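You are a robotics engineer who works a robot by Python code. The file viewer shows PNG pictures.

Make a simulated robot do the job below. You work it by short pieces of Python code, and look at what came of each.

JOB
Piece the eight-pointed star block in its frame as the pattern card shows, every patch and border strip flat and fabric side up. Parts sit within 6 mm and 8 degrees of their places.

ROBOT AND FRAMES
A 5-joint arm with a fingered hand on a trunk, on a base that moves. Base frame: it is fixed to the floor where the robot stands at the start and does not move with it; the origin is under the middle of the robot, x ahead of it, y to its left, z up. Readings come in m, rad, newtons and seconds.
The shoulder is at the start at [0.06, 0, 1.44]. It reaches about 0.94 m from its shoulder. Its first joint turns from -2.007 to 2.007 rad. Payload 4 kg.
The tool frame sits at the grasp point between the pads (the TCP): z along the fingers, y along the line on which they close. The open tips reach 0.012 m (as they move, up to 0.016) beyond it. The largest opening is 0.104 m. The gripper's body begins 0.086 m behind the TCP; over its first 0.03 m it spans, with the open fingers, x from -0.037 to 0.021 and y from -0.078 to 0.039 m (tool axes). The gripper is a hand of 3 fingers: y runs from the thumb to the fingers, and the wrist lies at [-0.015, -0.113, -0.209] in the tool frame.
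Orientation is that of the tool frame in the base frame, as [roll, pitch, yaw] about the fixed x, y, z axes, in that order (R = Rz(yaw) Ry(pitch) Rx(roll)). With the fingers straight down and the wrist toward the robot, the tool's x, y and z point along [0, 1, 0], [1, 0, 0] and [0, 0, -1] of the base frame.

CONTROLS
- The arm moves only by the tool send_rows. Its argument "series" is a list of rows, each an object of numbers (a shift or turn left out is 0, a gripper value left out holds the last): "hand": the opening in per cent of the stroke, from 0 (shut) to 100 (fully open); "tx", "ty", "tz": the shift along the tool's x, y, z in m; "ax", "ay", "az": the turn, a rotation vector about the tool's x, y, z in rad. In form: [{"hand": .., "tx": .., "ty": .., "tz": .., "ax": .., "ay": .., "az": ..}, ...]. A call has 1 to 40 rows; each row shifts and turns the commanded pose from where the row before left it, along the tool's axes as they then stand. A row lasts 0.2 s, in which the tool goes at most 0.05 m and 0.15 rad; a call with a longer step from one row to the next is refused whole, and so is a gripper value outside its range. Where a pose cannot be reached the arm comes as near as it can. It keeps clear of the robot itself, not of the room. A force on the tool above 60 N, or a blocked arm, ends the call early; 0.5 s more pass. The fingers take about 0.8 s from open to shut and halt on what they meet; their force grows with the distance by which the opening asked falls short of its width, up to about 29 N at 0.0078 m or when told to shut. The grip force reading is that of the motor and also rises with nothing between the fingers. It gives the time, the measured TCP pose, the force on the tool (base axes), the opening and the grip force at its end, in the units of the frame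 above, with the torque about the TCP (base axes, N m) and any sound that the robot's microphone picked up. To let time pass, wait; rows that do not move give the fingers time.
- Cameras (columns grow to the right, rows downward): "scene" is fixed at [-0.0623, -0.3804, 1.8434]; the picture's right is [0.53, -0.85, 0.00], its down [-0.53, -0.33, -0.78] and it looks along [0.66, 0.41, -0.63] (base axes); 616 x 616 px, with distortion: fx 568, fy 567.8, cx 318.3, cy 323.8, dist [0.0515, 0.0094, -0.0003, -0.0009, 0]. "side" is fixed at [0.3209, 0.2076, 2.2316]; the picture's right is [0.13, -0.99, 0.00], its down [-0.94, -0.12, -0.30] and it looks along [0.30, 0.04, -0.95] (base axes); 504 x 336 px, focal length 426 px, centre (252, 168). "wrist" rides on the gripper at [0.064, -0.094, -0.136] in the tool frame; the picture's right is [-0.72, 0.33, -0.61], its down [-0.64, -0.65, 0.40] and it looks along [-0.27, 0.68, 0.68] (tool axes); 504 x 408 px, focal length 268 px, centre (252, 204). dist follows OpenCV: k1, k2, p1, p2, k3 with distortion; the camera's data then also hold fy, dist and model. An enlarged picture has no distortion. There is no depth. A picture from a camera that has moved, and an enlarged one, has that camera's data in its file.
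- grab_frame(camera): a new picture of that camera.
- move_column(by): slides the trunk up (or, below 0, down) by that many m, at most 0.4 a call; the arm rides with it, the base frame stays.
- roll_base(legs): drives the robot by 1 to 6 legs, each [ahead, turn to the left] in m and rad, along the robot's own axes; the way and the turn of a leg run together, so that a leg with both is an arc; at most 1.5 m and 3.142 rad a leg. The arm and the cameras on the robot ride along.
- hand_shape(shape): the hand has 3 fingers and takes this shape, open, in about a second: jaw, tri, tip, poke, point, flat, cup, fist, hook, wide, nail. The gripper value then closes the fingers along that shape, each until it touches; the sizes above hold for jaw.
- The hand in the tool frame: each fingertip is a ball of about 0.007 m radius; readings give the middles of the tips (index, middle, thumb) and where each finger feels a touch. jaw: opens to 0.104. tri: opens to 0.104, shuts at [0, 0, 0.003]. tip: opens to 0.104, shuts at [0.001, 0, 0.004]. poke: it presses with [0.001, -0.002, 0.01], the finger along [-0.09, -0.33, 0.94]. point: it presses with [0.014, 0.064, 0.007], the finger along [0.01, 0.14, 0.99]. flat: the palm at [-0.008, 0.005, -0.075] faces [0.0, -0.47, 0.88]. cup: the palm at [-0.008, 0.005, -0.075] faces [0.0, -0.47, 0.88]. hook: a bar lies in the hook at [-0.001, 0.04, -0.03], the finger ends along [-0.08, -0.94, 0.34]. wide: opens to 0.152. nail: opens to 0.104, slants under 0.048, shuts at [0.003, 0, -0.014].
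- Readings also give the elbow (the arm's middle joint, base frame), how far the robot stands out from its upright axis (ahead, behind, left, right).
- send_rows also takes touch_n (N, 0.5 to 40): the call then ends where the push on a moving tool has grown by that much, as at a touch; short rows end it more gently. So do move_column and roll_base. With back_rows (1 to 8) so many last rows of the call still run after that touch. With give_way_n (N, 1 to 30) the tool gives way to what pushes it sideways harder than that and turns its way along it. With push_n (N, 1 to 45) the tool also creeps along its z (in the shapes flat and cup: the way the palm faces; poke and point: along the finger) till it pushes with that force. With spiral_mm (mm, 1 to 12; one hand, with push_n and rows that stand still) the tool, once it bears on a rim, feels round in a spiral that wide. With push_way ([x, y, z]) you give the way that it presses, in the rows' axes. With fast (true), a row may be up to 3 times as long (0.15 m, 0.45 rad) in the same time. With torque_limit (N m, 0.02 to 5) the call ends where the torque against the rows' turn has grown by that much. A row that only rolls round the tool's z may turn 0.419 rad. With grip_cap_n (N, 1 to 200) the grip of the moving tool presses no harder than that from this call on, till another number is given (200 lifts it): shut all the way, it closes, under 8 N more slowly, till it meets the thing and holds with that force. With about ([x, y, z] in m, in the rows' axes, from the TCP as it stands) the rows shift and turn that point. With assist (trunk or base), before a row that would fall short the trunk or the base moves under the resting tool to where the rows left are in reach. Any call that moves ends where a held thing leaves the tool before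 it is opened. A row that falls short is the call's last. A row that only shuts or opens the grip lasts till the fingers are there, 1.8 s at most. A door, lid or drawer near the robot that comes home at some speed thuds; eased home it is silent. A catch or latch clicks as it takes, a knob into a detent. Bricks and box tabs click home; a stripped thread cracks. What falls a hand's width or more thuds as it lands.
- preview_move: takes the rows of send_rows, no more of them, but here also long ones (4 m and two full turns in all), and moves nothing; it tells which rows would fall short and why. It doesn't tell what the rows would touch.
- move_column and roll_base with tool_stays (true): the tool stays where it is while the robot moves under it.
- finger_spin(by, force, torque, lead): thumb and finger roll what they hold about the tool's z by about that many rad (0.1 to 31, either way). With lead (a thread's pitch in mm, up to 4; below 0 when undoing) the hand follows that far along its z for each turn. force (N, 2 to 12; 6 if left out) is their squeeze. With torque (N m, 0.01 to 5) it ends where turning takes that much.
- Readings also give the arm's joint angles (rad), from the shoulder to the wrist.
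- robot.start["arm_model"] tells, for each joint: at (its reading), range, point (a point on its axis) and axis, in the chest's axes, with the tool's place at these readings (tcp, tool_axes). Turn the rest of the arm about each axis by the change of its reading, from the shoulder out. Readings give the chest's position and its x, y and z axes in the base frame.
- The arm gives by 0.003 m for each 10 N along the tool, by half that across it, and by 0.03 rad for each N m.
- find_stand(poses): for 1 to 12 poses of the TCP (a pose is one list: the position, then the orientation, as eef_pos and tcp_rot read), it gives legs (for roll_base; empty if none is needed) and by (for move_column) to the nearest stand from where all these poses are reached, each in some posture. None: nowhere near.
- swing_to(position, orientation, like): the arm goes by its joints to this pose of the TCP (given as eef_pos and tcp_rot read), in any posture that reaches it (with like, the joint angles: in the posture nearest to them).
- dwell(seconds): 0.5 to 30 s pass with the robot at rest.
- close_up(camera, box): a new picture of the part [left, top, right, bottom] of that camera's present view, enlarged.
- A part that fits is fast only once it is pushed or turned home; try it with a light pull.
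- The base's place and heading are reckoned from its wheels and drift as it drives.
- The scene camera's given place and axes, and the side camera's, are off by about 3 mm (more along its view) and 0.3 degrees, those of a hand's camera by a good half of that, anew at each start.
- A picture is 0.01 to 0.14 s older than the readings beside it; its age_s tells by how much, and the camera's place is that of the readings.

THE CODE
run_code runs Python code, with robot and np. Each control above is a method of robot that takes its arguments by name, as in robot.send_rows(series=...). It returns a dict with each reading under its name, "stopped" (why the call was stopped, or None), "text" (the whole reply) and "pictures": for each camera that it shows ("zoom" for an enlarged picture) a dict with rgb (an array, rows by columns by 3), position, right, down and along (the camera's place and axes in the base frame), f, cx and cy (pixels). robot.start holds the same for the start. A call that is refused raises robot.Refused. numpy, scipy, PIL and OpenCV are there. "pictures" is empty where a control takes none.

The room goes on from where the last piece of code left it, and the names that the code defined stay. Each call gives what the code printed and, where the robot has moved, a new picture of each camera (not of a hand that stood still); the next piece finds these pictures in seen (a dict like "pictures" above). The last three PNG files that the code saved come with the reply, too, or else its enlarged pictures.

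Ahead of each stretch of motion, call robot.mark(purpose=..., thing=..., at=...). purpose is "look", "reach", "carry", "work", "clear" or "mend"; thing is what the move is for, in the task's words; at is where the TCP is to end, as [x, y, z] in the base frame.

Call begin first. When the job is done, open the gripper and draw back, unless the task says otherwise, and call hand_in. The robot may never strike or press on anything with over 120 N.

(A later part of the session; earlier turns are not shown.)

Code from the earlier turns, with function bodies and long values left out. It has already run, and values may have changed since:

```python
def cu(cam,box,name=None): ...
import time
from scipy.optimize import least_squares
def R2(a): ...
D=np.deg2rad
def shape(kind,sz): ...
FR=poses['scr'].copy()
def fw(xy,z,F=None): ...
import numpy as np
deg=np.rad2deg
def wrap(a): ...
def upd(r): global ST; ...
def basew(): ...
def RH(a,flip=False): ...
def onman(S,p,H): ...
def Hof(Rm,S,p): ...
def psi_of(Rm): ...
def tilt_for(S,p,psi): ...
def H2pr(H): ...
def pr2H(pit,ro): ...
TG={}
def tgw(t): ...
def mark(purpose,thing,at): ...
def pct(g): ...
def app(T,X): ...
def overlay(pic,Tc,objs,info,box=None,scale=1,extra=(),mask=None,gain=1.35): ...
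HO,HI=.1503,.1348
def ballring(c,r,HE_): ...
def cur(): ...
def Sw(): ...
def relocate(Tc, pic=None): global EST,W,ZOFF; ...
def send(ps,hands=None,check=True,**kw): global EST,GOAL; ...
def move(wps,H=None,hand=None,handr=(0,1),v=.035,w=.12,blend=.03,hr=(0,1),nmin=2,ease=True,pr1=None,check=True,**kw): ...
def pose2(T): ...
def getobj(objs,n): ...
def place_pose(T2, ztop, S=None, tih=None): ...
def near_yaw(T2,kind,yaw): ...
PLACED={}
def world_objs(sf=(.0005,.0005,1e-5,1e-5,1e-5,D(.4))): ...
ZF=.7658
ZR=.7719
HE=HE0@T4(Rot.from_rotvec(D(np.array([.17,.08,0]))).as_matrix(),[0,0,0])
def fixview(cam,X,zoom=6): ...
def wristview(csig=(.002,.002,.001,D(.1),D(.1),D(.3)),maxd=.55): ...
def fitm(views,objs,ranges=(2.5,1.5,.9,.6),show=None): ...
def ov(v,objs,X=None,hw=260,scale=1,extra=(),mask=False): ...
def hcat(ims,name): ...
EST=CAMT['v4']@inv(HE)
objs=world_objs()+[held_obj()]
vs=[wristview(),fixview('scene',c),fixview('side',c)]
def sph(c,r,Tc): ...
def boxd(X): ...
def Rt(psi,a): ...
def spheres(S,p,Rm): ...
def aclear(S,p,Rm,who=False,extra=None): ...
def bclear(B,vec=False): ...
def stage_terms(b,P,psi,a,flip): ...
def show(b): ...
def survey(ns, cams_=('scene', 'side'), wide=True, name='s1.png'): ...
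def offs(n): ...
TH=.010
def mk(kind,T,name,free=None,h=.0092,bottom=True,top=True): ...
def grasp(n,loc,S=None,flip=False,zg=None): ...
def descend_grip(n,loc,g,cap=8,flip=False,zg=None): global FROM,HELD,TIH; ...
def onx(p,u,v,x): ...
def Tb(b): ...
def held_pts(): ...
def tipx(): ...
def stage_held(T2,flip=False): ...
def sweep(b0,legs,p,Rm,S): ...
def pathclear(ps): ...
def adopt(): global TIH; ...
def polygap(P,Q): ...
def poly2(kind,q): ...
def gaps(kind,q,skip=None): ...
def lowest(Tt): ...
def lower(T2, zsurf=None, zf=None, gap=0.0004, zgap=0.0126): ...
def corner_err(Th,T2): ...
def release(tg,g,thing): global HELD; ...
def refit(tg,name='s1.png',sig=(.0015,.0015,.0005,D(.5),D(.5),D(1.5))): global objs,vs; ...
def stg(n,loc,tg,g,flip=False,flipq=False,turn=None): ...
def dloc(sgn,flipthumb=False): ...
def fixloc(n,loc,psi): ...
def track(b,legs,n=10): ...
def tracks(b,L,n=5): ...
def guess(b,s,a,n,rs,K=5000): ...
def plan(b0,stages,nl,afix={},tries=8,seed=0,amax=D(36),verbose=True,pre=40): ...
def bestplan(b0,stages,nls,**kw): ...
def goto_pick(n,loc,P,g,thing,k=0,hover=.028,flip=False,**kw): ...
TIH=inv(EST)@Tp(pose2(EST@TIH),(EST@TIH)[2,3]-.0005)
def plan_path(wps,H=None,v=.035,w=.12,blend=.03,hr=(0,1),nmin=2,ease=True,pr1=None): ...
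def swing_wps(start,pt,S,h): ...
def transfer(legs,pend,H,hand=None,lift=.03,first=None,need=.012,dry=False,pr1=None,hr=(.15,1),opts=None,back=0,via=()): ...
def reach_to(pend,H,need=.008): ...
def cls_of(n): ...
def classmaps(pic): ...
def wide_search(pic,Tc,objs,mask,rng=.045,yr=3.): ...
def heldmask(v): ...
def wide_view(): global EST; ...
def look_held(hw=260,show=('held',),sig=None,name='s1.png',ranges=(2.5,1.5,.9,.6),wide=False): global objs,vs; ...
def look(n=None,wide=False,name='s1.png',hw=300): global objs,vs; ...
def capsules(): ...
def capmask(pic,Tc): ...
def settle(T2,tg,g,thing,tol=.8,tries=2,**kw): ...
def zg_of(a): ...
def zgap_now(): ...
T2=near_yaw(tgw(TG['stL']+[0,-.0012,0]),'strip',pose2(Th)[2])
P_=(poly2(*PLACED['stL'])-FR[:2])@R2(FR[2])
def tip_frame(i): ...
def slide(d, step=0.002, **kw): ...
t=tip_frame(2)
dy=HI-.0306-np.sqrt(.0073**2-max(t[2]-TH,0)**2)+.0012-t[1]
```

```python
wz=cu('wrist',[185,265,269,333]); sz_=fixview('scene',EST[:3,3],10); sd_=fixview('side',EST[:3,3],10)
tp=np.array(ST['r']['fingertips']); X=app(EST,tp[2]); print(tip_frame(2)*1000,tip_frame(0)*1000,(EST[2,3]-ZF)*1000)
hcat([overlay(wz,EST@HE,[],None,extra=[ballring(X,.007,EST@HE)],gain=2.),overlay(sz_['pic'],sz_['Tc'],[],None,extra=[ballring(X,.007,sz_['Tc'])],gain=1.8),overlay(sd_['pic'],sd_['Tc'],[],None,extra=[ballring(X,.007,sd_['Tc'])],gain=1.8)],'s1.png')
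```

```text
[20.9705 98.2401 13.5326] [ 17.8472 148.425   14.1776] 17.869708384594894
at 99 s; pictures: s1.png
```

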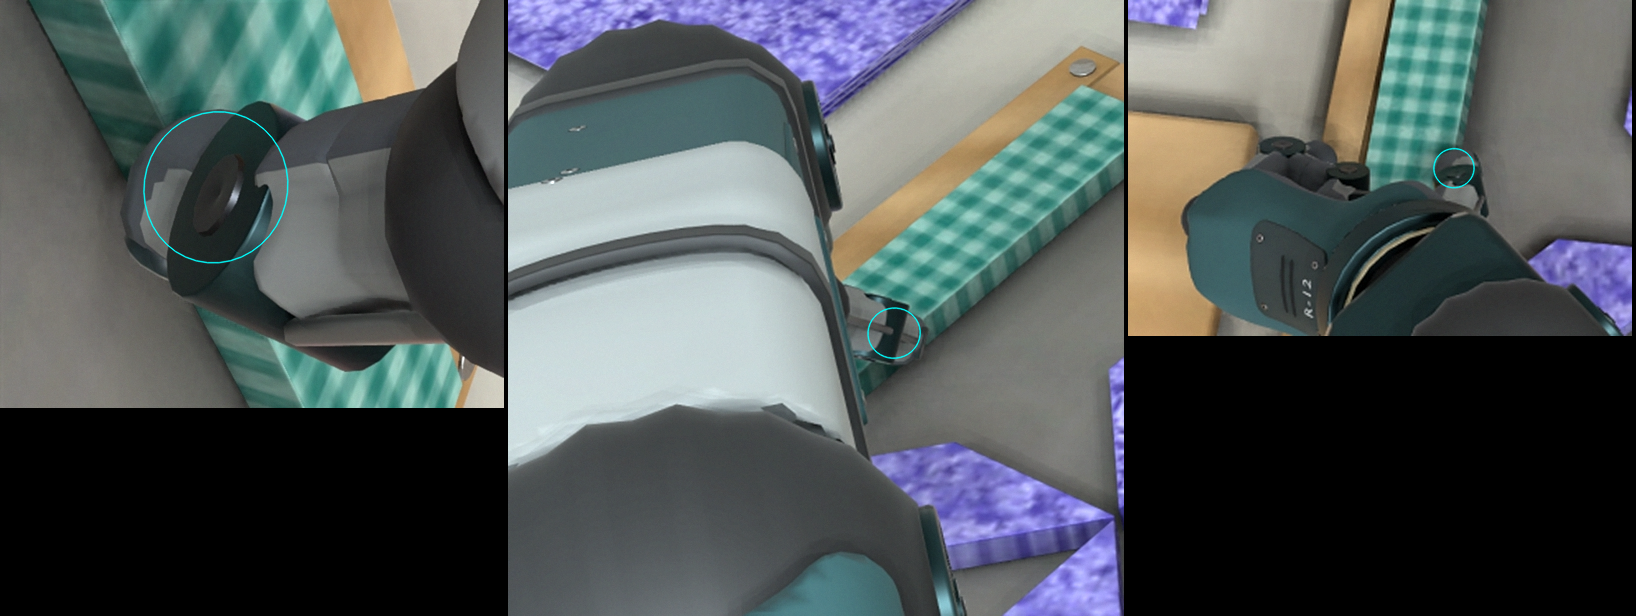

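```python
def pose_with_tip(t,X,psi,elev,flip=False):
    S=Sw(); p0,R0=cur(); x0=np.r_[p0,H2pr(Hof(R0,S,p0))]
    def f(x):
        Rm=onman(S,x[:3],pr2H(*x[3:]))[0]; return np.r_[(x[:3]+Rm@t-X)*10,wrap(psi_of(Rm)-psi),np.arcsin(Rm[2,1])-elev]
    x=least_squares(f,x0).x; return x[:3],onman(S,x[:3],pr2H(*x[3:]))[0]
def fpt(x,y,h): return np.r_[fw([x,y],0)[0,:2],ZF+h]
tt=np.array(ST['r']['fingertips'][2]); psi=psi_of(cur()[1]); h0=app(EST,tt)[2]-ZF; x0_=((app(EST,tt)[:2]-FR[:2])@R2(FR[2]))[0]; print(h0,x0_)
x0_=.016
seq=[(.096,h0-.0002,3),(.093,.0135,6),(.0925,.0112,8),(.0945,.011,8),(.0965,.011,8),(.098,.011,8),(.099,.011,8)]
ps=[pose_with_tip(tt,fpt(x0_,y,h),psi,D(e)) for y,h,e in seq]
print([np.round((p+Rm@np.array([.003,.028,.012]))[2]-ZR,4) for p,Rm in ps])
send(ps,touch_n=3)
PLACED['stL']=('strip',near_yaw(tgw(TG['stL']+[0,.0005,0]),'strip',PLACED['stL'][1][2])); refit('stL'); print((poly2(*PLACED['stL'])-FR[:2])@R2(FR[2])*1000,ST['r']['fingertips'],tip_frame(2))
```

```text
0.015896665501775264 0.019123705430415864
[np.float64(0.004), np.float64(0.0049), np.float64(0.0046), np.float64(0.0044), np.float64(0.0044), np.float64(0.0044), np.float64(0.0044)]
t 101.4 p [0.6818 0.6595 0.7823] gap 0.0394 grip 0.1 F [-1.5, -1.9, 0.5] err mm [-1.7  1.8 -0.6] deg [ 0.05  0.2  -0.05] | touch: [-, -, [0.0013, -0.0233, 0.0035]]
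cam d [-1.16 -0.29  0.51  0.04  0.19  0.07] sd [0.22 0.49 0.2  0.07 0.04 0.09] n 77 mad 0.37
   k2 d [ 0.11 -0.84  0.    0.    0.    0.27] sd [0.12 0.18 0.   0.   0.   0.19] n [17, 9, 14]
   stL d [ 0.32 -0.27  0.01  0.7   0.12  0.05] sd [0.15 0.17 0.14 0.19 0.06 0.1 ] n [31, 17, 21]
W [15.7 -9.3] 1.91 dz -0.9 mean -2.3
stL off [0.31 0.22 0.05] z 0.0 tilt [ 0.12 -0.7 ] {'k2': 3.01, 'rimF': 1.0, 'rimL': 0.63}
[[-101.0723  103.1981]
 [ 133.7276  103.3982]
 [ 133.7014  134.0982]
 [-101.0985  133.8981]] [[0.0005, 0.0256, 0.004], [-0.0086, -0.0044, -0.048], [0.0008, -0.0286, 0.003]] [0.0156 0.0976 0.0083]
at 101 s; pictures: scene, wrist, side, s1.png
```

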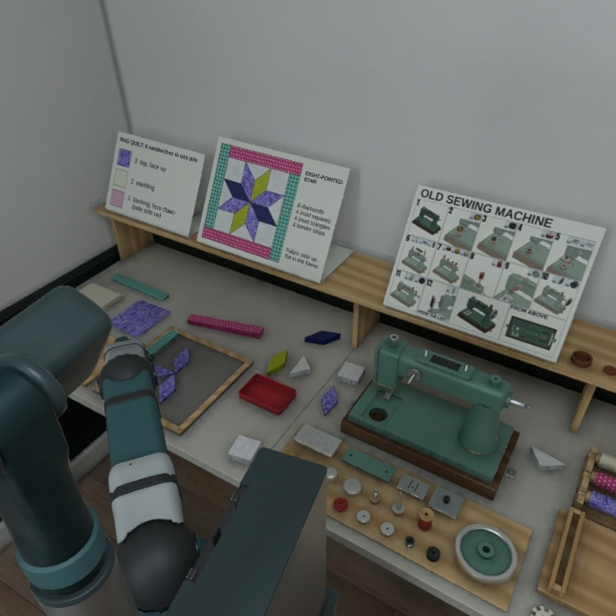

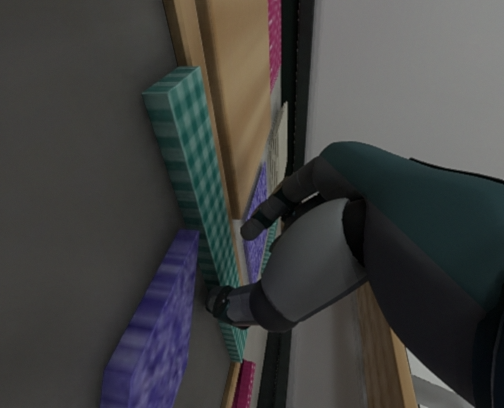

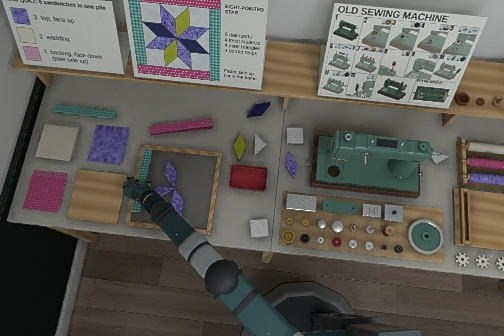

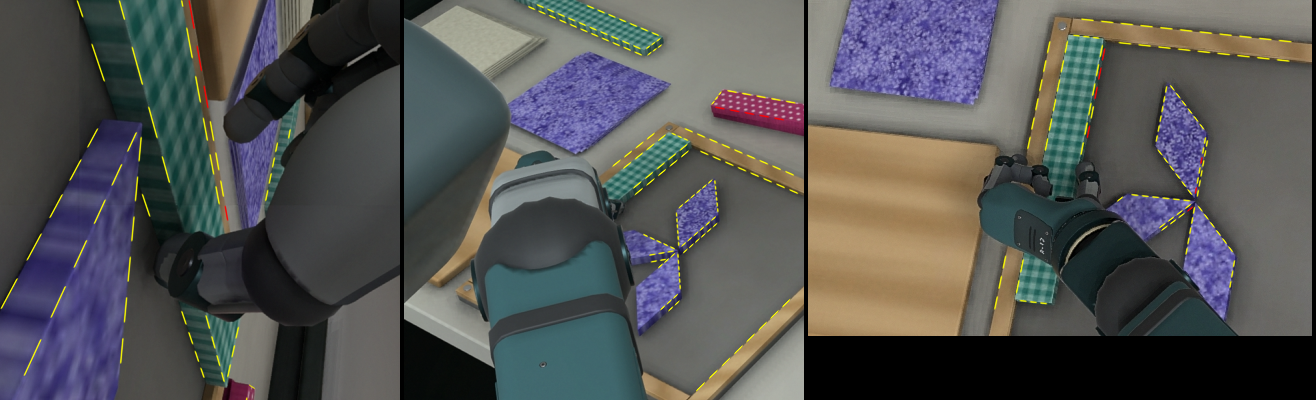

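```python
LOC=dloc(1)
s=stg('g',LOC,'k7',2,turn=D(-25))+stg('p2',dloc(-1),'k6',3,turn=D(94))
P=bestplan(basew(),s,[[1,1,1,1],[1,1,0,1]],amax=D(36))
p0,_=cur()
goto_pick('g',LOC,P,.049,'green diamond',first=[p0+[0,-.002,.006],p0+[0,-.002,.038]],hr=(.3,1))
look('g',wide=True); survey(['k2','stL'],wide=False,name='s2.png'); survey(['k0','k4'],wide=False,name=None); print(deg(grasp('g',LOC)[2]))
```

```text
[1, 1, 1, 1] cost 2.93 a {2: -36, 3: 0} [(-0.12, 8)] -> (0.21 -0.16 h109) al33 r0.63 | [(0.56, -30)] -> (0.17 0.39 h79) al8 r0.39 | [(0.28, -25)] -> (0.28 0.65 h54) al-49 r0.64 | [(-0.84, 59)] -> (0.20 -0.15 h113) al46 r0.66
[1, 1, 0, 1] no plan
transfer (0, 0) (0.123, 3, 'shelf') (0.125, 3, 'shelf') rows 11 legs [(-0.118, 7.6)]
t 104.7 p [0.8813 0.3521 0.809 ] gap 0.0487 grip 0.0 F [0.3, -0.3, 0.5] err mm [-0.1  2.4  0.9] deg [-0.34  0.1   0.18]
t 106.2 p [0.8552 0.3267 0.8081] gap 0.0487 grip 0.0 F [-0.4, 0.1, 0.5]
base [ 0.2111 -0.1539] 109.2
wide [ 1.6 -1.6] 0.6 score 136 of 543 pts
cam d [-3.32  2.12 -0.44 -0.08 -0.14 -0.73] sd [0.29 0.27 0.3  0.03 0.06 0.06] n 114 mad 0.24
cam d [-0.1   0.24 -0.21  0.   -0.04 -0.03] sd [0.22 0.22 0.25 0.03 0.05 0.05] n 109 mad 0.17
   g d [-0.41  0.26  0.    0.    0.   -0.21] sd [0.18 0.16 0.   0.   0.   0.1 ] n [23]
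W [14.2 -8.1] 1.81 dz -2.0 mean -2.3
base [ 0.2094 -0.153 ] 109.1 clear [0.09  0.942 0.968 0.048]
   k2 d [ 0.23 -1.17  0.    0.    0.    0.3 ] sd [0.05 0.1  0.   0.   0.   0.09] n [35, 35]
k2 off [-0.46 -1.72  0.36]
   stL d [-1.31 -1.89  0.    0.    0.   -0.1 ] sd [0.11 0.08 0.   0.   0.   0.07] n [47, 38]
stL off [-1.03 -1.64 -0.05]
   k0 d [ 0.14  0.03  0.    0.    0.   -0.14] sd [0.09 0.06 0.   0.   0.   0.09] n [30, 30]
k0 off [ 0.11  0.11 -0.39]
   k4 d [ 0.39  0.15  0.    0.    0.   -0.26] sd [0.09 0.05 0.   0.   0.   0.08] n [30, 24]
k4 off [-0.35  0.82 -0.55]
-35.81057875376194
at 106 s; pictures: scene, wrist, side, s1.png, s2.png
```

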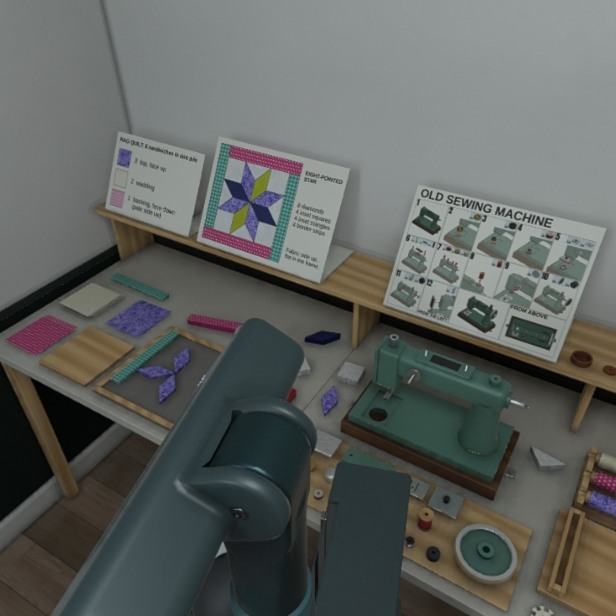

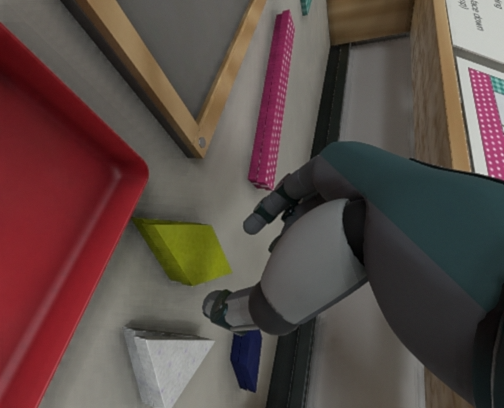

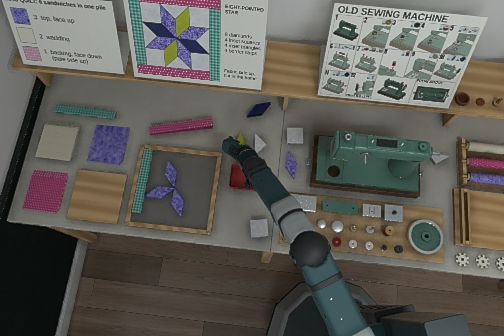

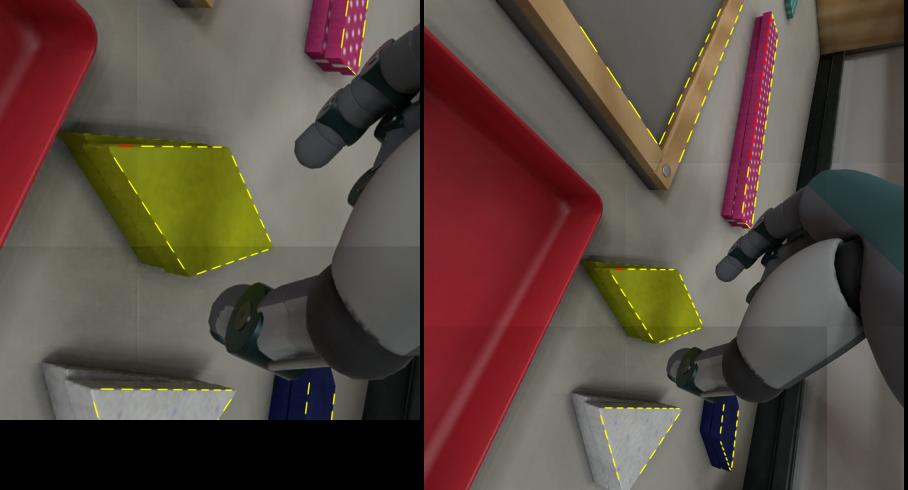

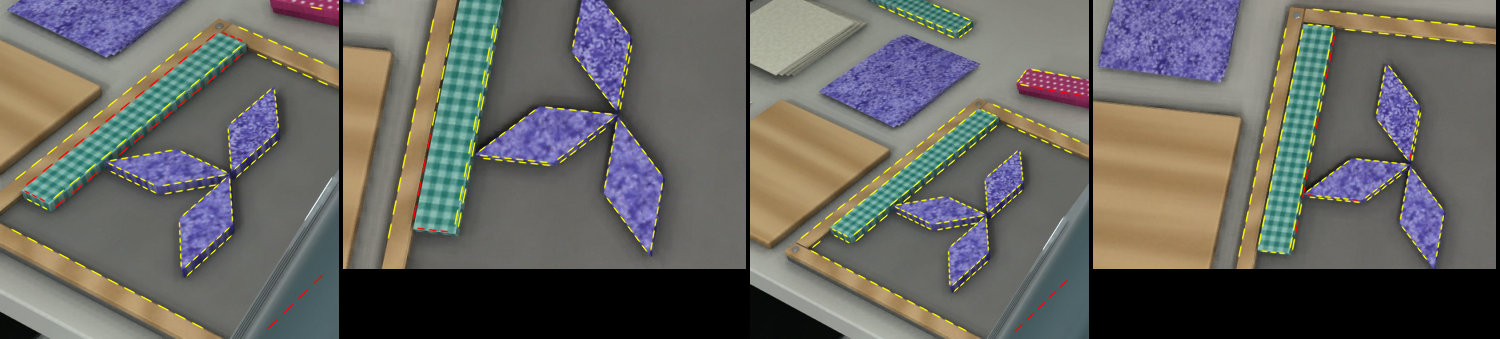

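```python
lay=r'''
SZT=dict(dia=[.0579],sq=[.0585],tri=[.0575],strip=[.2346,.0305]); HIT=.1344
def kind_of(n): return 'dia' if n[0]=='k' else {'sq':'sq','tr':'tri','st':'strip'}[n[:2]]
ALL=[n for n in TG if n!='tmp']
def lp(n,q): return shape(kind_of(n),SZT[kind_of(n)])@R2(q[2]).T+q[:2]
TERMS=[]
for i,a in enumerate(ALL):
    for b in ALL[i+1:]:
        best=None
        for A,B in((a,b),(b,a)):
            P,Q=lp(A,TG[A]),lp(B,TG[B])
            for e in range(len(P)):
                d=P[(e+1)%len(P)]-P[e]; n=np.array([d[1],-d[0]])/np.linalg.norm(d); s=(Q-P[e])@n; sc=s.min()+1e-4*np.linalg.norm(d)
                if best is None or sc>best[0]: best=(sc,A,e,B,np.where(s<s.min()+.001)[0])
        if best[0]<.0032: TERMS.append(best[1:])
def to_frame(n,q):
    T=TG[n]; r=np.r_[R2(-FR[2])@(q[:2]-FR[:2]),q[2]-FR[2]]; per={'dia':np.pi,'strip':np.pi,'sq':np.pi/2,'tri':2*np.pi}[kind_of(n)]; r[2]-=per*np.round((r[2]-T[2])/per); return r
def layout(over={},verbose=True):
    fixed={n:to_frame(n,q) for n,(k,q) in PLACED.items() if n in ALL}; fixed.update(over); fr=[n for n in ALL if n not in fixed]
    def Q(x):
        q=dict(fixed); q.update({n:TG[n]+x[3*i:3*i+3]*[.001,.001,.001/(.1 if n[:2]=='st' else .04)] for i,n in enumerate(fr)}); return q
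    def G(x):
        q=Q(x); PP={n:lp(n,q[n]) for n in ALL}; g=[]; nm=[]
        for A,e,B,vi in TERMS:
            if A in fixed and B in fixed: continue
            P=PP[A]; d=P[(e+1)%len(P)]-P[e]; n=np.array([d[1],-d[0]])/np.hypot(*d); g+=list((PP[B][vi]-P[e])@n); nm+=[(A,B)]*len(vi)
        for n in fr:
            if n[:2]=='st':
                v=HIT-np.abs(PP[n]); v=v[np.abs(lp(n,TG[n]))>.13]; g+=list(v+RIMB); nm+=[(n,'rim')]*len(v)
        return np.array(g)*1000,nm
    x=least_squares(lambda x:np.r_[np.exp(-G(x)[0]/1.2),.02*x],np.zeros(3*len(fr)),max_nfev=25).x
    g,nm=G(x); q=Q(x)
    if verbose: print('tightest',[(nm[i],round(float(g[i]),2)) for i in np.argsort(g)[:7]])
    return {n:q[n] for n in fr}
RIMB=.001
'''
exec(lay); t0=time.time()
survey(['stL'],wide=False,name=None)
home=TG['stL']+[-.001,.0006,0]
for ov_ in({},{'stL':home},{'stL':home,'k2':TG['k2']}):
    L=layout(ov_); print({n:np.round((q-TG[n])*[1000,1000,57.3],1).tolist() for n,q in L.items()})
print(time.time()-t0)
a=fixview('side',fpt(.0,.118,.01),7); hcat([a['pic']['rgb']],'s1.png')
```

```text
stL d [ 0.01 -0.02  0.    0.    0.    0.02] sd [0.11 0.08 0.   0.   0.   0.07] n [47, 37]
stL off [-1.02 -1.65 -0.03]
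tightest [(('k3', 'k4'), 0.48), (('stL', 'sqFL'), 0.56), (('sqFL', 'k0'), 0.59), (('stN', 'rim'), 0.65), (('stN', 'rim'), 0.67), (('stL', 'sqNL'), 0.7), (('sqNL', 'k3'), 0.72)]
{'k1': [0.1, -0.3, -0.6], 'k3': [-1.7, -0.1, 0.2], 'k5': [-0.1, -0.4, -0.4], 'k6': [0.6, -0.6, -0.2], 'k7': [0.5, -0.2, -0.3], 'sqFL': [0.6, -0.8, -0.2], 'sqNL': [-0.9, -0.8, 0.0], 'sqNR': [-0.7, -0.0, -0.1], 'sqFR': [0.7, -0.6, -0.2], 'triF': [0.6, -0.2, -0.2], 'triL': [-0.8, -1.6, -0.1], 'triN': [-1.3, -0.2, -0.1], 'triR': [-0.0, -0.4, -0.2], 'stF': [0.8, -1.0, -0.0], 'stN': [-1.1, -0.2, 0.0], 'stR': [0.3, -0.7, -0.0]}
tightest [(('stN', 'rim'), 0.66), (('stN', 'rim'), 0.7), (('stF', 'rim'), 0.92), (('k3', 'k2'), 0.92), (('stF', 'rim'), 0.94), (('stR', 'rim'), 0.96), (('stN', 'triN'), 1.08)]
{'k1': [0.1, 0.9, -0.2], 'k3': [-2.0, 0.5, -0.3], 'k5': [-0.1, -0.3, -0.4], 'k6': [0.6, -0.5, -0.2], 'k7': [0.6, -0.1, -0.3], 'sqFL': [0.5, 0.3, -0.1], 'sqNL': [-0.9, 0.6, 0.0], 'sqNR': [-0.6, 0.1, -0.1], 'sqFR': [0.7, -0.5, -0.1], 'triF': [0.6, 0.1, -0.1], 'triL': [-1.3, 0.0, 0.0], 'triN': [-1.2, 0.1, -0.2], 'triR': [0.0, -0.4, -0.1], 'stF': [0.8, 0.2, -0.0], 'stN': [-1.0, -0.2, 0.0], 'stR': [0.3, -0.7, -0.0]}
tightest [(('stN', 'rim'), 0.82), (('stF', 'rim'), 0.85), (('stN', 'rim'), 0.86), (('stF', 'rim'), 0.93), (('stR', 'rim'), 0.97), (('stR', 'rim'), 1.15), (('k3', 'k4'), 1.28)]
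{'k1': [0.3, 0.8, -0.4], 'k3': [-0.9, 0.7, -0.2], 'k5': [-0.0, -0.1, -0.3], 'k6': [0.6, -0.4, -0.3], 'k7': [0.8, -0.1, -0.3], 'sqFL': [0.7, 0.3, -0.2], 'sqNL': [-0.5, 0.7, -0.1], 'sqNR': [-0.5, 0.1, -0.2], 'sqFR': [0.7, -0.5, -0.2], 'triF': [0.6, 0.2, -0.2], 'triL': [-0.2, 0.4, -0.1], 'triN': [-0.8, 0.7, -0.2], 'triR': [0.0, -0.4, -0.1], 'stF': [0.8, 0.2, -0.0], 'stN': [-0.9, -0.2, 0.0], 'stR': [0.3, -0.7, -0.0]}
7.649559736251831
at 106 s; pictures: s1.png
```

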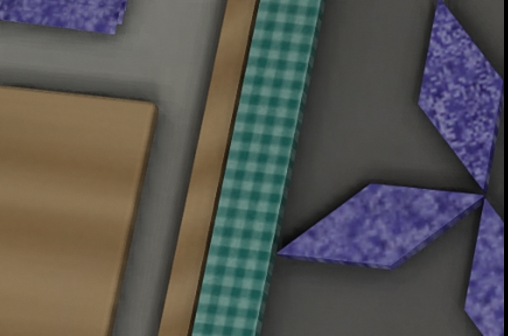

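```python
r=descend_grip('g',LOC,.0487,cap=6,zg=.003)
Th=look_held(sig=(.002,.002,.0005,D(.7),D(.7),D(2))); print(TIH[:3,3])
LAY=layout({'stL':home},False)
T2=near_yaw(tgw(LAY['k7']),'dia',pose2(Th)[2]-D(25)); st,a=stage_held(T2)
s=[st]+stg('p2',dloc(-1),'k6',3,turn=D(94))
P=bestplan(basew(),s,[[1,1,1],[2,1,1]],afix={'h':a})
```

```text
a -35.8 [[(3.8, 'g'), (42.8, 'frame'), (42.8, 'frame')], [(4.4, 'g'), (18.5, 't1'), (85.0, 'frame')]] (0.131, 4, 'parts2')
t 107.4 p [0.8546 0.3282 0.7811] gap 0.0487 grip 0.2 F [-0.4, -0.2, 0.5] err mm [0.3 2.1 0.3] deg [-0.15  0.23  0.25]
t 108.7 p [0.8546 0.3281 0.7812] gap 0.0365 grip 6.6 F [-0.3, 0.6, 0.4] err mm [0.3 1.7 0.3] deg [-0.13  0.2   0.21] | touch: [[0.0002, 0.0206, 0.0037], -, [-0.0002, -0.0213, 0.0034]]
tips [0.0001, 0.0256, 0.0042] [-0.0002, -0.0269, 0.0035]
cam d [-0.35  0.43  0.23 -0.21  0.06  0.11] sd [0.17 0.16 0.13 0.02 0.03 0.04] n 109 mad 0.30
   g d [ 0.44  0.45  0.    0.    0.   -2.19] sd [0.23 0.14 0.   0.   0.   0.21] n [12, 0, 0]
   held d [ 0.31 -1.17 -0.44 -0.67 -0.57 -1.18] sd [0.21 0.28 0.2  0.32 0.45 0.15] n [14, 0, 9]
held [856.81 325.59   3.04] bottom over floor 1.5 tilt [-0.76 -0.11]
W [13.6 -8.1] 1.79 dz -2.0 mean -2.4
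[-0.0007 -0.0003  0.0048]
[1, 1, 1] cost 2.39 a {'h': -36, 3: 1} [(0.55, -30)] -> (0.17 0.39 h78) al9 r0.39 | [(0.28, -24)] -> (0.28 0.64 h55) al-49 r0.64 | [(-0.83, 58)] -> (0.20 -0.15 h113) al46 r0.66
[2, 1, 1] cost 2.42 a {'h': -36, 3: 1} [(0.29, -16), (0.27, -22)] -> (0.19 0.39 h70) al9 r0.36 | [(0.23, -15)] -> (0.29 0.60 h56) al-48 r0.60 | [(-0.8, 55)] -> (0.21 -0.16 h110) al47 r0.66
at 109 s; pictures: scene, wrist, side, s1.png
```

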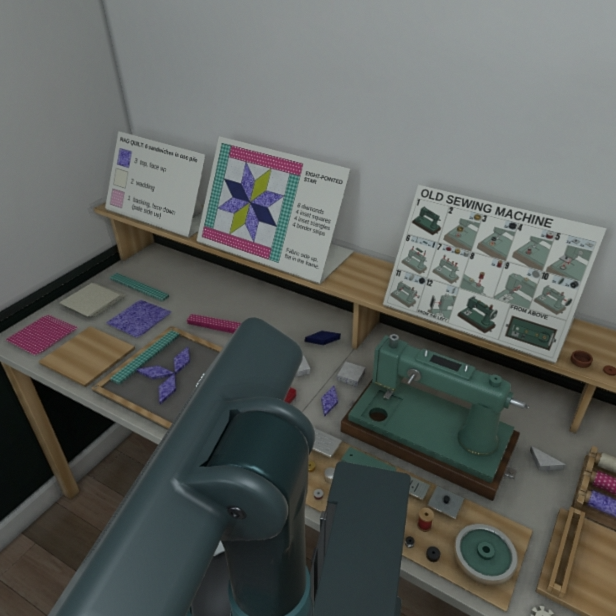

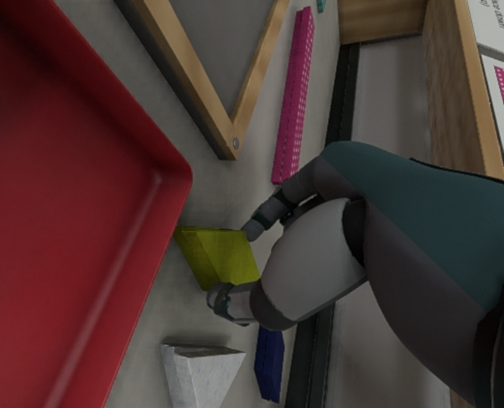

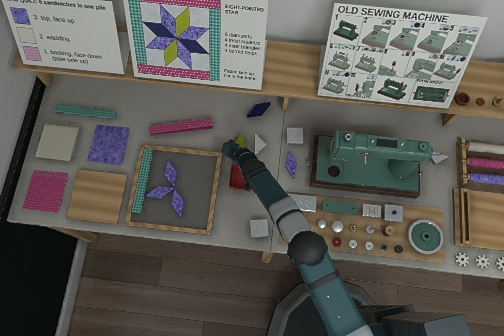

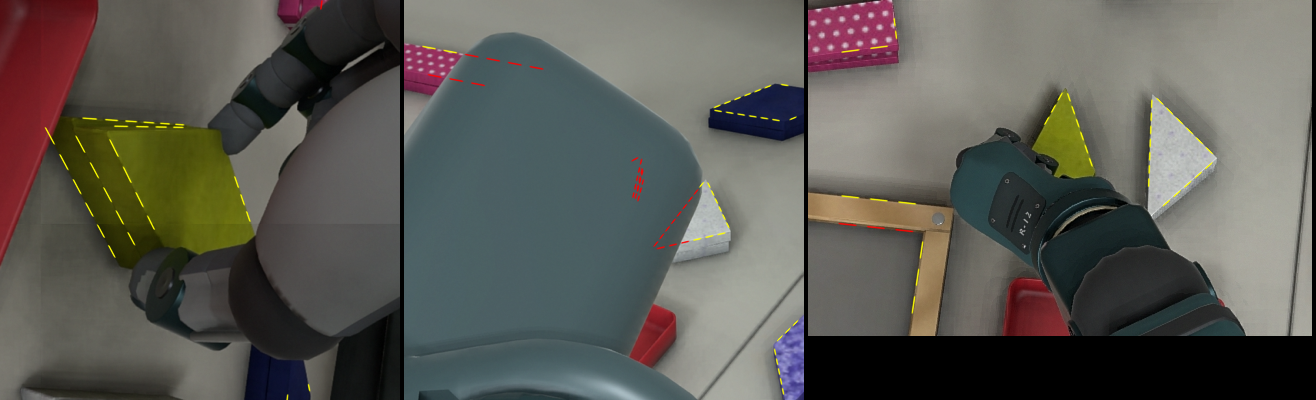

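```python
mark('carry','green diamond',st[0])
transfer(P['legs'][0],st[0]+[0,0,.025],RH(a),lift=.035)
Th=look_held(wide=True,sig=(.002,.002,.001,D(2),D(1),D(2))); print(T2*[1000,1000,180/np.pi],place_pose(T2,ZF+TH)[2],TIH[:3,3],ST['r']['fingertips'])
```

```text
transfer (0, 0) (0.054, 15, 'parts2') (0.079, 15, 'parts2') rows 8 legs [(0.547, -30.3)]
t 110.7 p [0.6203 0.2375 0.8053] gap 0.0358 grip 5.8 F [0.0, -0.2, 0.4] err mm [ 0.2  1.6 -0.5] deg [ 0.39 -0.1  -0.06] | touch: [[0.0005, 0.0195, 0.0036], -, [0.0012, -0.0215, 0.0034]]
t 113.9 p [0.7232 0.5096 0.8046] gap 0.0353 grip 6.2 F [0.5, -0.5, 0.7] | touch: [[0.0004, 0.02, 0.0043], -, [0.0003, -0.021, 0.0041]]
base [0.1709 0.3772] 79.5
wide [ 3.  -0.8] -1.0 score 163 of 769 pts
cam d [-0.86  0.55 -0.37 -0.04 -0.09  0.03] sd [0.18 0.22 0.16 0.02 0.03 0.05] n 177 mad 0.23
   g d [ 0.02  0.52  0.    0.    0.   -1.78] sd [0.57 0.3  0.   0.   0.   0.29] n [16]
W [9.6 2.9] 0.93 dz -2.0 mean -2.3
cam d [ 0.24  0.1  -0.03 -0.02  0.01  0.02] sd [0.08 0.09 0.11 0.02 0.02 0.03] n 192 mad 0.24
   g d [ 0.4   0.62  0.    0.    0.   -1.77] sd [0.5  0.26 0.   0.   0.   0.25] n [16, 0, 0]
   tl d [-0.03 -0.75  0.    0.    0.   -0.08] sd [0.43 0.33 0.   0.   0.   0.3 ] n [13, 0, 0]
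   held d [ 0.06 -0.79  0.04 -0.82  0.13  0.99] sd [0.16 0.21 0.14 0.36 0.46 0.21] n [13, 21, 5]
held [728.54 506.57 -21.11] bottom over floor 25.3 tilt [-1.63  0.44]
W [10.   2.8] 0.94 dz -2.0 mean -2.3
[725.0207 512.1544 -21.7203] [0.6194 0.1073] [-0.0013 -0.0002  0.0052] [[0.0001, 0.0256, 0.0042], [-0.0096, -0.0019, -0.058], [-0.001, -0.0275, 0.0026]]
at 114 s; pictures: scene, wrist, side, s1.png
```

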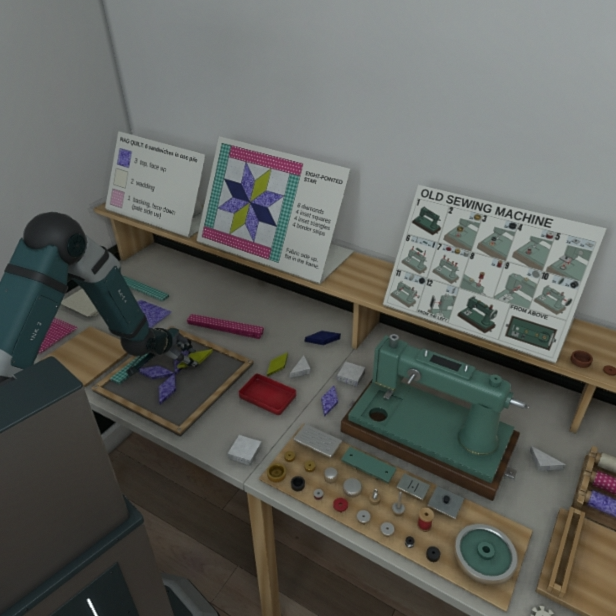

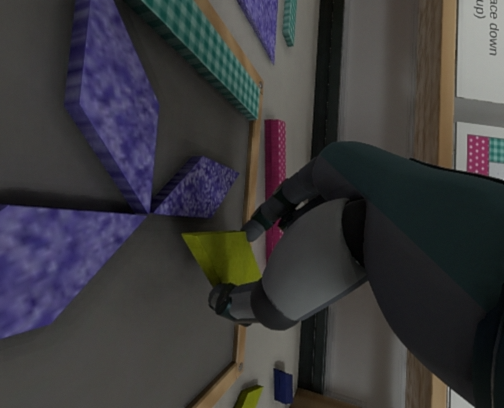

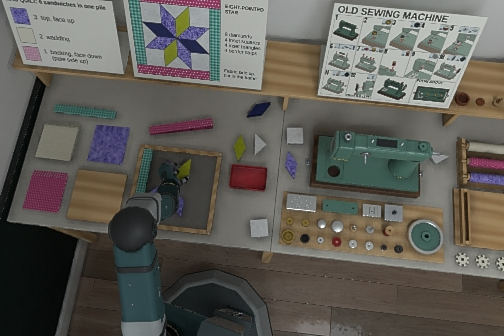

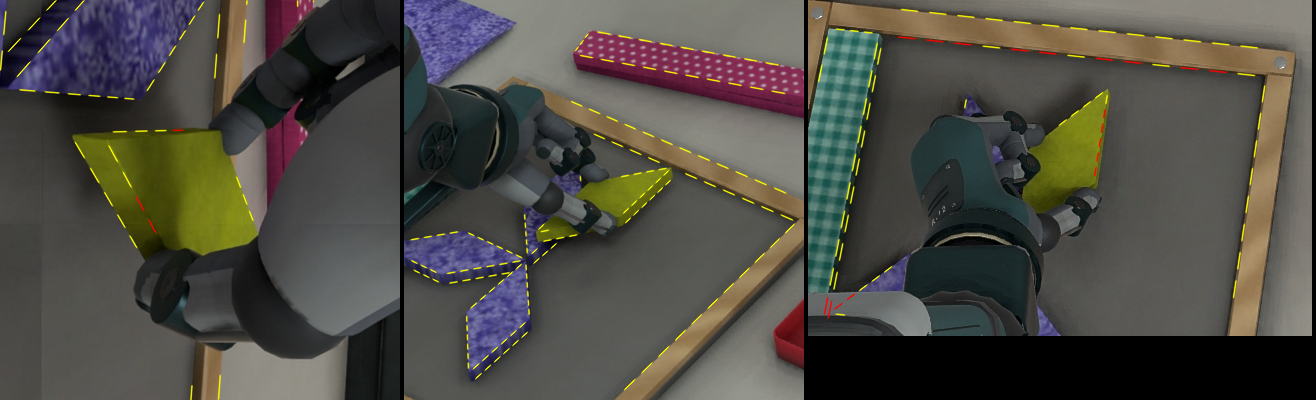

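```python
settle(T2,'k7',.046,'green diamond',tol=1.1,tries=1,zgap=zgap_now()); print(ST['r']['fingertips'])
```

```text
tilt [0.62 0.11] tile ends 0.7 mm up
t 115.2 p [0.7235 0.516  0.7802] gap 0.0350 grip 6.3 F [0.5, -0.6, 0.4] err mm [1.2 0.9 0.1] deg [0.07 0.09 0.02] | touch: [[-0.0004, 0.0206, 0.0048], -, [-0.001, -0.0207, 0.0043]]
cam d [ 0.5   0.11 -0.4  -0.1   0.09  0.11] sd [0.09 0.09 0.1  0.02 0.02 0.03] n 172 mad 0.23
   g d [-0.48  1.33  0.    0.    0.   -1.6 ] sd [0.87 0.41 0.   0.   0.   0.27] n [13, 0, 0]
   held d [-0.58 -0.17  0.58  0.4   0.13  0.5 ] sd [0.16 0.21 0.14 0.35 0.41 0.2 ] n [13, 21, 6]
held [725.34 512.01 -21.11] bottom over floor 0.7 tilt [ 0.59 -0.71]
W [11.5  0.9] 1.07 dz -2.4 mean -2.3
corner err 0.68 {'k4': 3.58, 'k0': 1.63, 'k2': 3.25}
t 116.9 p [0.7237 0.5159 0.7801] gap 0.0456 grip 0.2 F [-0.5, -0.6, -0.1] err mm [0.8 0.5 0.6] deg [ 0.16 -0.01  0.04]
tips [-0.0001, 0.0298, 0.0047] [-0.0008, -0.0307, 0.0031]
cam d [-0.14  0.14 -0.   -0.    0.01 -0.  ] sd [0.09 0.09 0.1  0.02 0.02 0.03] n 178 mad 0.23
   k0 d [-0.32  1.39  0.    0.    0.    0.58] sd [0.11 0.07 0.   0.   0.   0.08] n [25, 3, 2]
   k7 d [-0.38  0.25 -0.26  0.11  0.08  0.57] sd [0.18 0.07 0.11 0.3  0.14 0.1 ] n [19, 21, 5]
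   g d [-0.5   1.24  0.    0.    0.   -1.87] sd [0.86 0.41 0.   0.   0.   0.27] n [13, 0, 0]
W [11.4  1.1] 1.06 dz -2.4 mean -2.2
k7 off [ 0.55 -0.01  0.88] z -0.3 tilt [ 0.08 -0.1 ] {'k4': 3.34, 'k0': 1.29, 'k2': 2.67}
[[-0.0001, 0.0298, 0.0047], [-0.0089, -0.0041, -0.0486], [-0.0008, -0.0307, 0.0031]]
at 117 s; pictures: scene, wrist, side, s1.png
```

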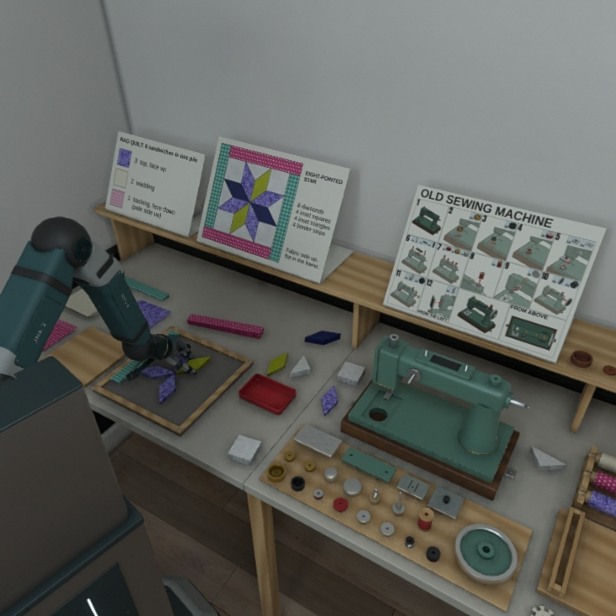

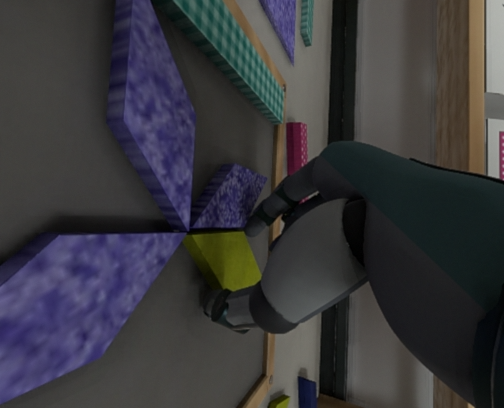

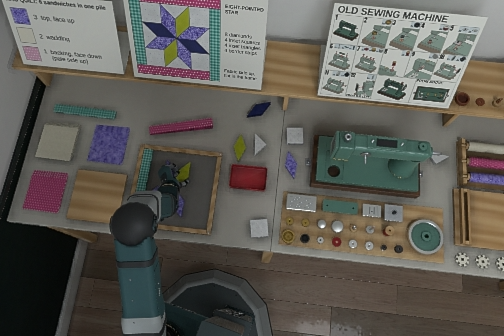

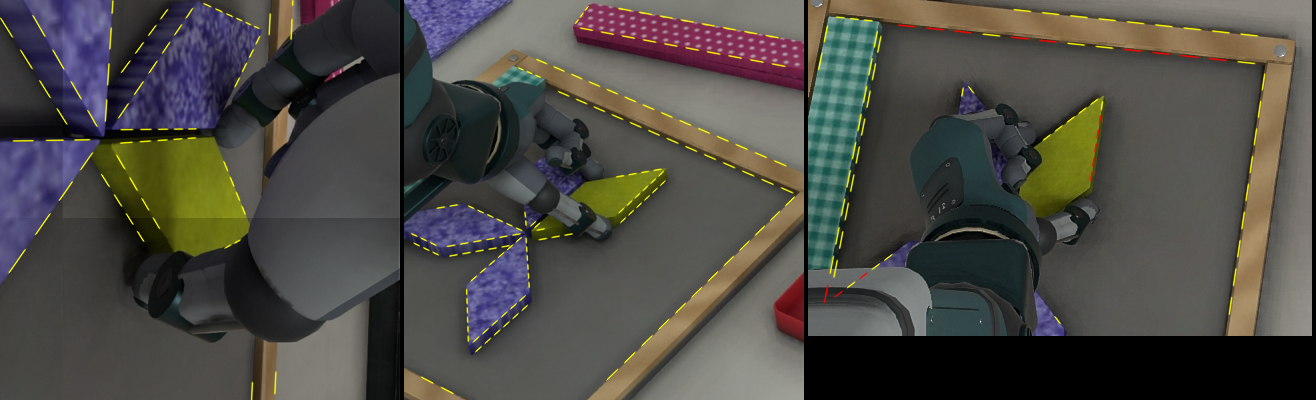

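```python
def tipsmid_pose(x,y,h,psi):
    # middle between the two tip centres at frame point (x,y), TCP h over the floor
    S=Sw(); p=fpt(x,y,h); C=p.copy()
    for _ in range(3):
        a=tilt_for(S,p,psi+FR[2]); Rm=onman(S,p,RH(a))[0]; p=np.r_[(C-Rm@np.array([.0003,-.0005,.004]))[:2],C[2]]
    return p,Rm,a
ph,Rh,ah=tipsmid_pose(.019,.088,.032,0); print(deg(ah))
mark('mend','teal border strip',ph-[0,0,.018]); p0,_=cur()
move([p0+[.001,-.001,.03],ph+[0,0,.012],ph],RH(ah),hand=pct(.008),handr=(.3,1),hr=(.25,.95),v=.03,blend=.015)
def relook(ns,name='s1.png',X=None):
    global objs,vs
    objs=world_objs()
    for n in ns: getobj(objs,n)['free']=(.0015,.0015,1e-5,1e-5,1e-5,D(1.2))
    c=np.mean([getobj(objs,n)['T'][:3,3] for n in ns],0) if X is None else X
    vs=[wristview(),fixview('scene',c,5),fixview('side',c,5)]; fitm(vs,objs,show=ns); relocate(vs[0]['Tc'],vs[0]['pic'])
    for n in ns:
        o=getobj(objs,n)
        if o['cnt']>5: PLACED[n]=(o['kind'],pose2(o['T']))
    print({n:offs(n).tolist() for n in ns})
    hcat([overlay(vs[0]['pic'],vs[0]['Tc'],objs,vs[0]['m'],[0,0,1300,1224],.36),ov(vs[1],objs,scale=.7),ov(vs[2],objs)],name)
relook(['k0','k7','stL','k2']); print(ST['r']['fingertips'])
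```

```text
12.07990249827704
t 119.9 p [0.6912 0.6204 0.7986] gap 0.0090 grip 0.1 F [0.2, 0.3, 1.0] err mm [0.5 0.7 0.8] deg [ 0.18 -0.03 -0.12]
cam d [-0.56  0.78  0.21  0.02  0.02 -0.18] sd [0.13 0.18 0.15 0.05 0.04 0.03] n 114 mad 0.29
   k0 d [-0.3   1.41  0.    0.    0.    0.57] sd [0.1  0.07 0.   0.   0.   0.09] n [6, 24, 26]
   k2 d [ 0.01 -0.02  0.    0.    0.   -0.07] sd [0.06 0.08 0.   0.   0.   0.07] n [21, 35, 13]
   stL d [-0.11  0.18  0.    0.    0.    0.06] sd [0.1  0.05 0.   0.   0.   0.05] n [14, 30, 13]
   k7 d [-0.22  0.03  0.    0.    0.   -0.24] sd [0.09 0.07 0.   0.   0.   0.09] n [11, 36, 24]
W [10.7  1.1] 1.03 dz -2.0 mean -2.0
{'k0': [-0.16, 1.53, 0.18], 'k7': [0.34, 0.03, 0.65], 'stL': [-1.13, -1.47, 0.03], 'k2': [-0.45, -1.74, 0.29]}
[[0.0009, 0.0113, 0.0036], [-0.0092, -0.0029, -0.0471], [-0.0001, -0.0114, 0.0035]]
at 120 s; pictures: scene, wrist, side, s1.png
```

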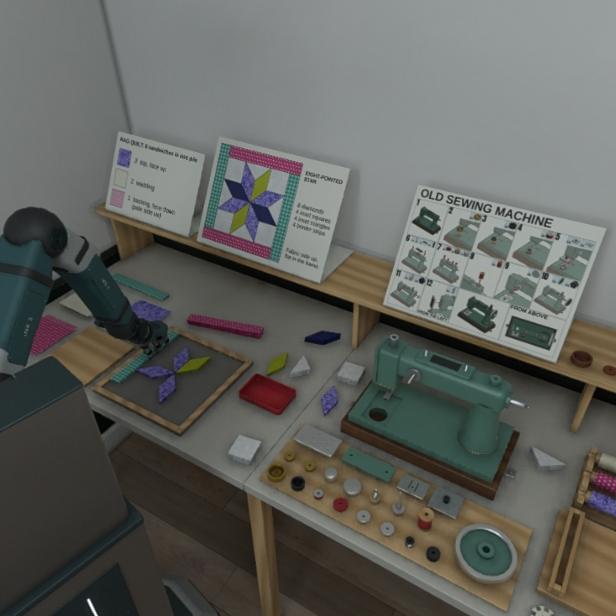

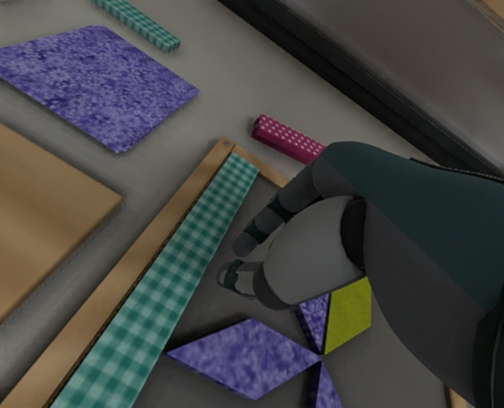

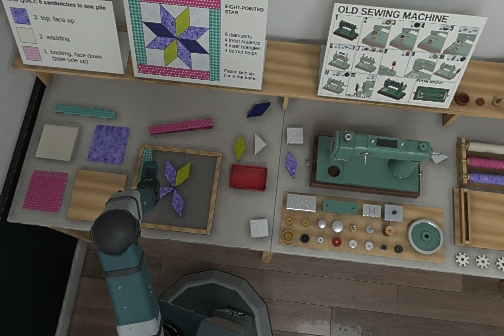

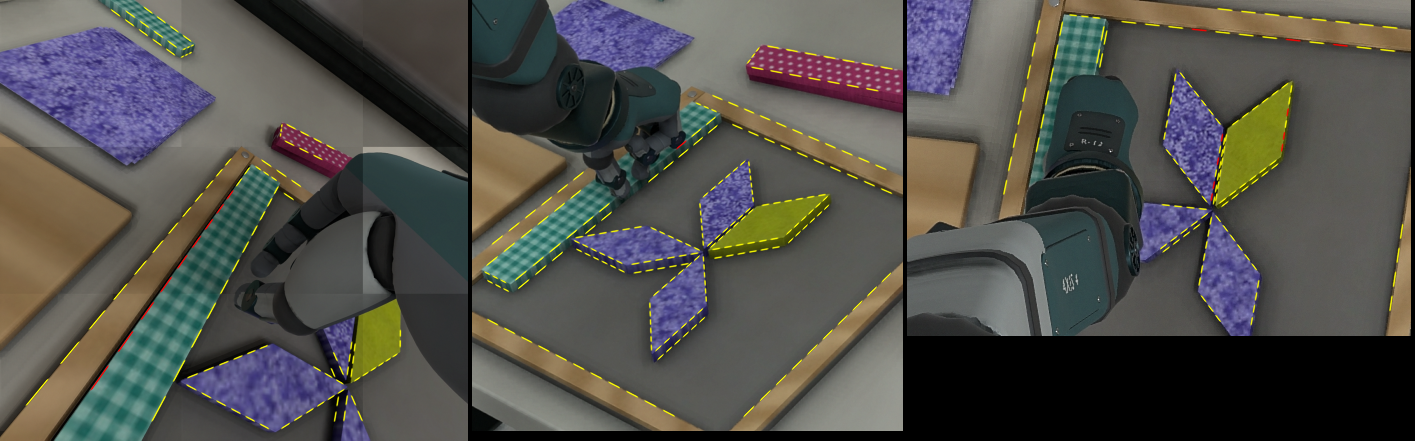

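```python
def tp(x,y,h): return tipsmid_pose(x/1000,y/1000,h/1000,0)[:2]
seq=[(18.5,89,26),(17.5,90,18),(17,91,14.3),(17.3,93.5,14),(18.3,95.2,14),(19.3,96.6,14),(19.8,97.6,14),(19.8,97.6,14),(19.8,95.5,14),(20,92,14.2),(27,85,15),(44,70,15.5),(58,59,14.5),(62,55,14)]
mark('mend','teal border strip',fpt(.02,.097,.014))
send([tp(*s_) for s_ in seq])
relook(['k0','stL']); print(tip_frame(0)*1000,tip_frame(2)*1000)
```

```text
t 123.1 p [0.7358 0.5888 0.7814] gap 0.0069 grip 0.0 F [-0.3, 0.1, 0.3] err mm [1.5 1.  1.6] deg [0.05 0.09 0.27]
cam d [-0.61  0.54  0.18 -0.05 -0.05  0.1 ] sd [0.12 0.15 0.12 0.04 0.04 0.03] n 94 mad 0.21
   k0 d [-0.06 -0.02  0.    0.    0.   -0.01] sd [0.09 0.07 0.   0.   0.   0.1 ] n [17, 22, 9]
   stL d [0.49 1.67 0.   0.   0.   0.11] sd [0.11 0.06 0.   0.   0.   0.05] n [10, 31, 14]
W [9.6 0.6] 1.01 dz -2.5 mean -2.0
{'k0': [-0.22, 1.51, 0.17], 'stL': [-0.62, 0.19, 0.13]}
[74.5245 57.0876  9.9205] [50.929  55.6902  8.0821]
at 123 s; pictures: scene, wrist, side, s1.png
```

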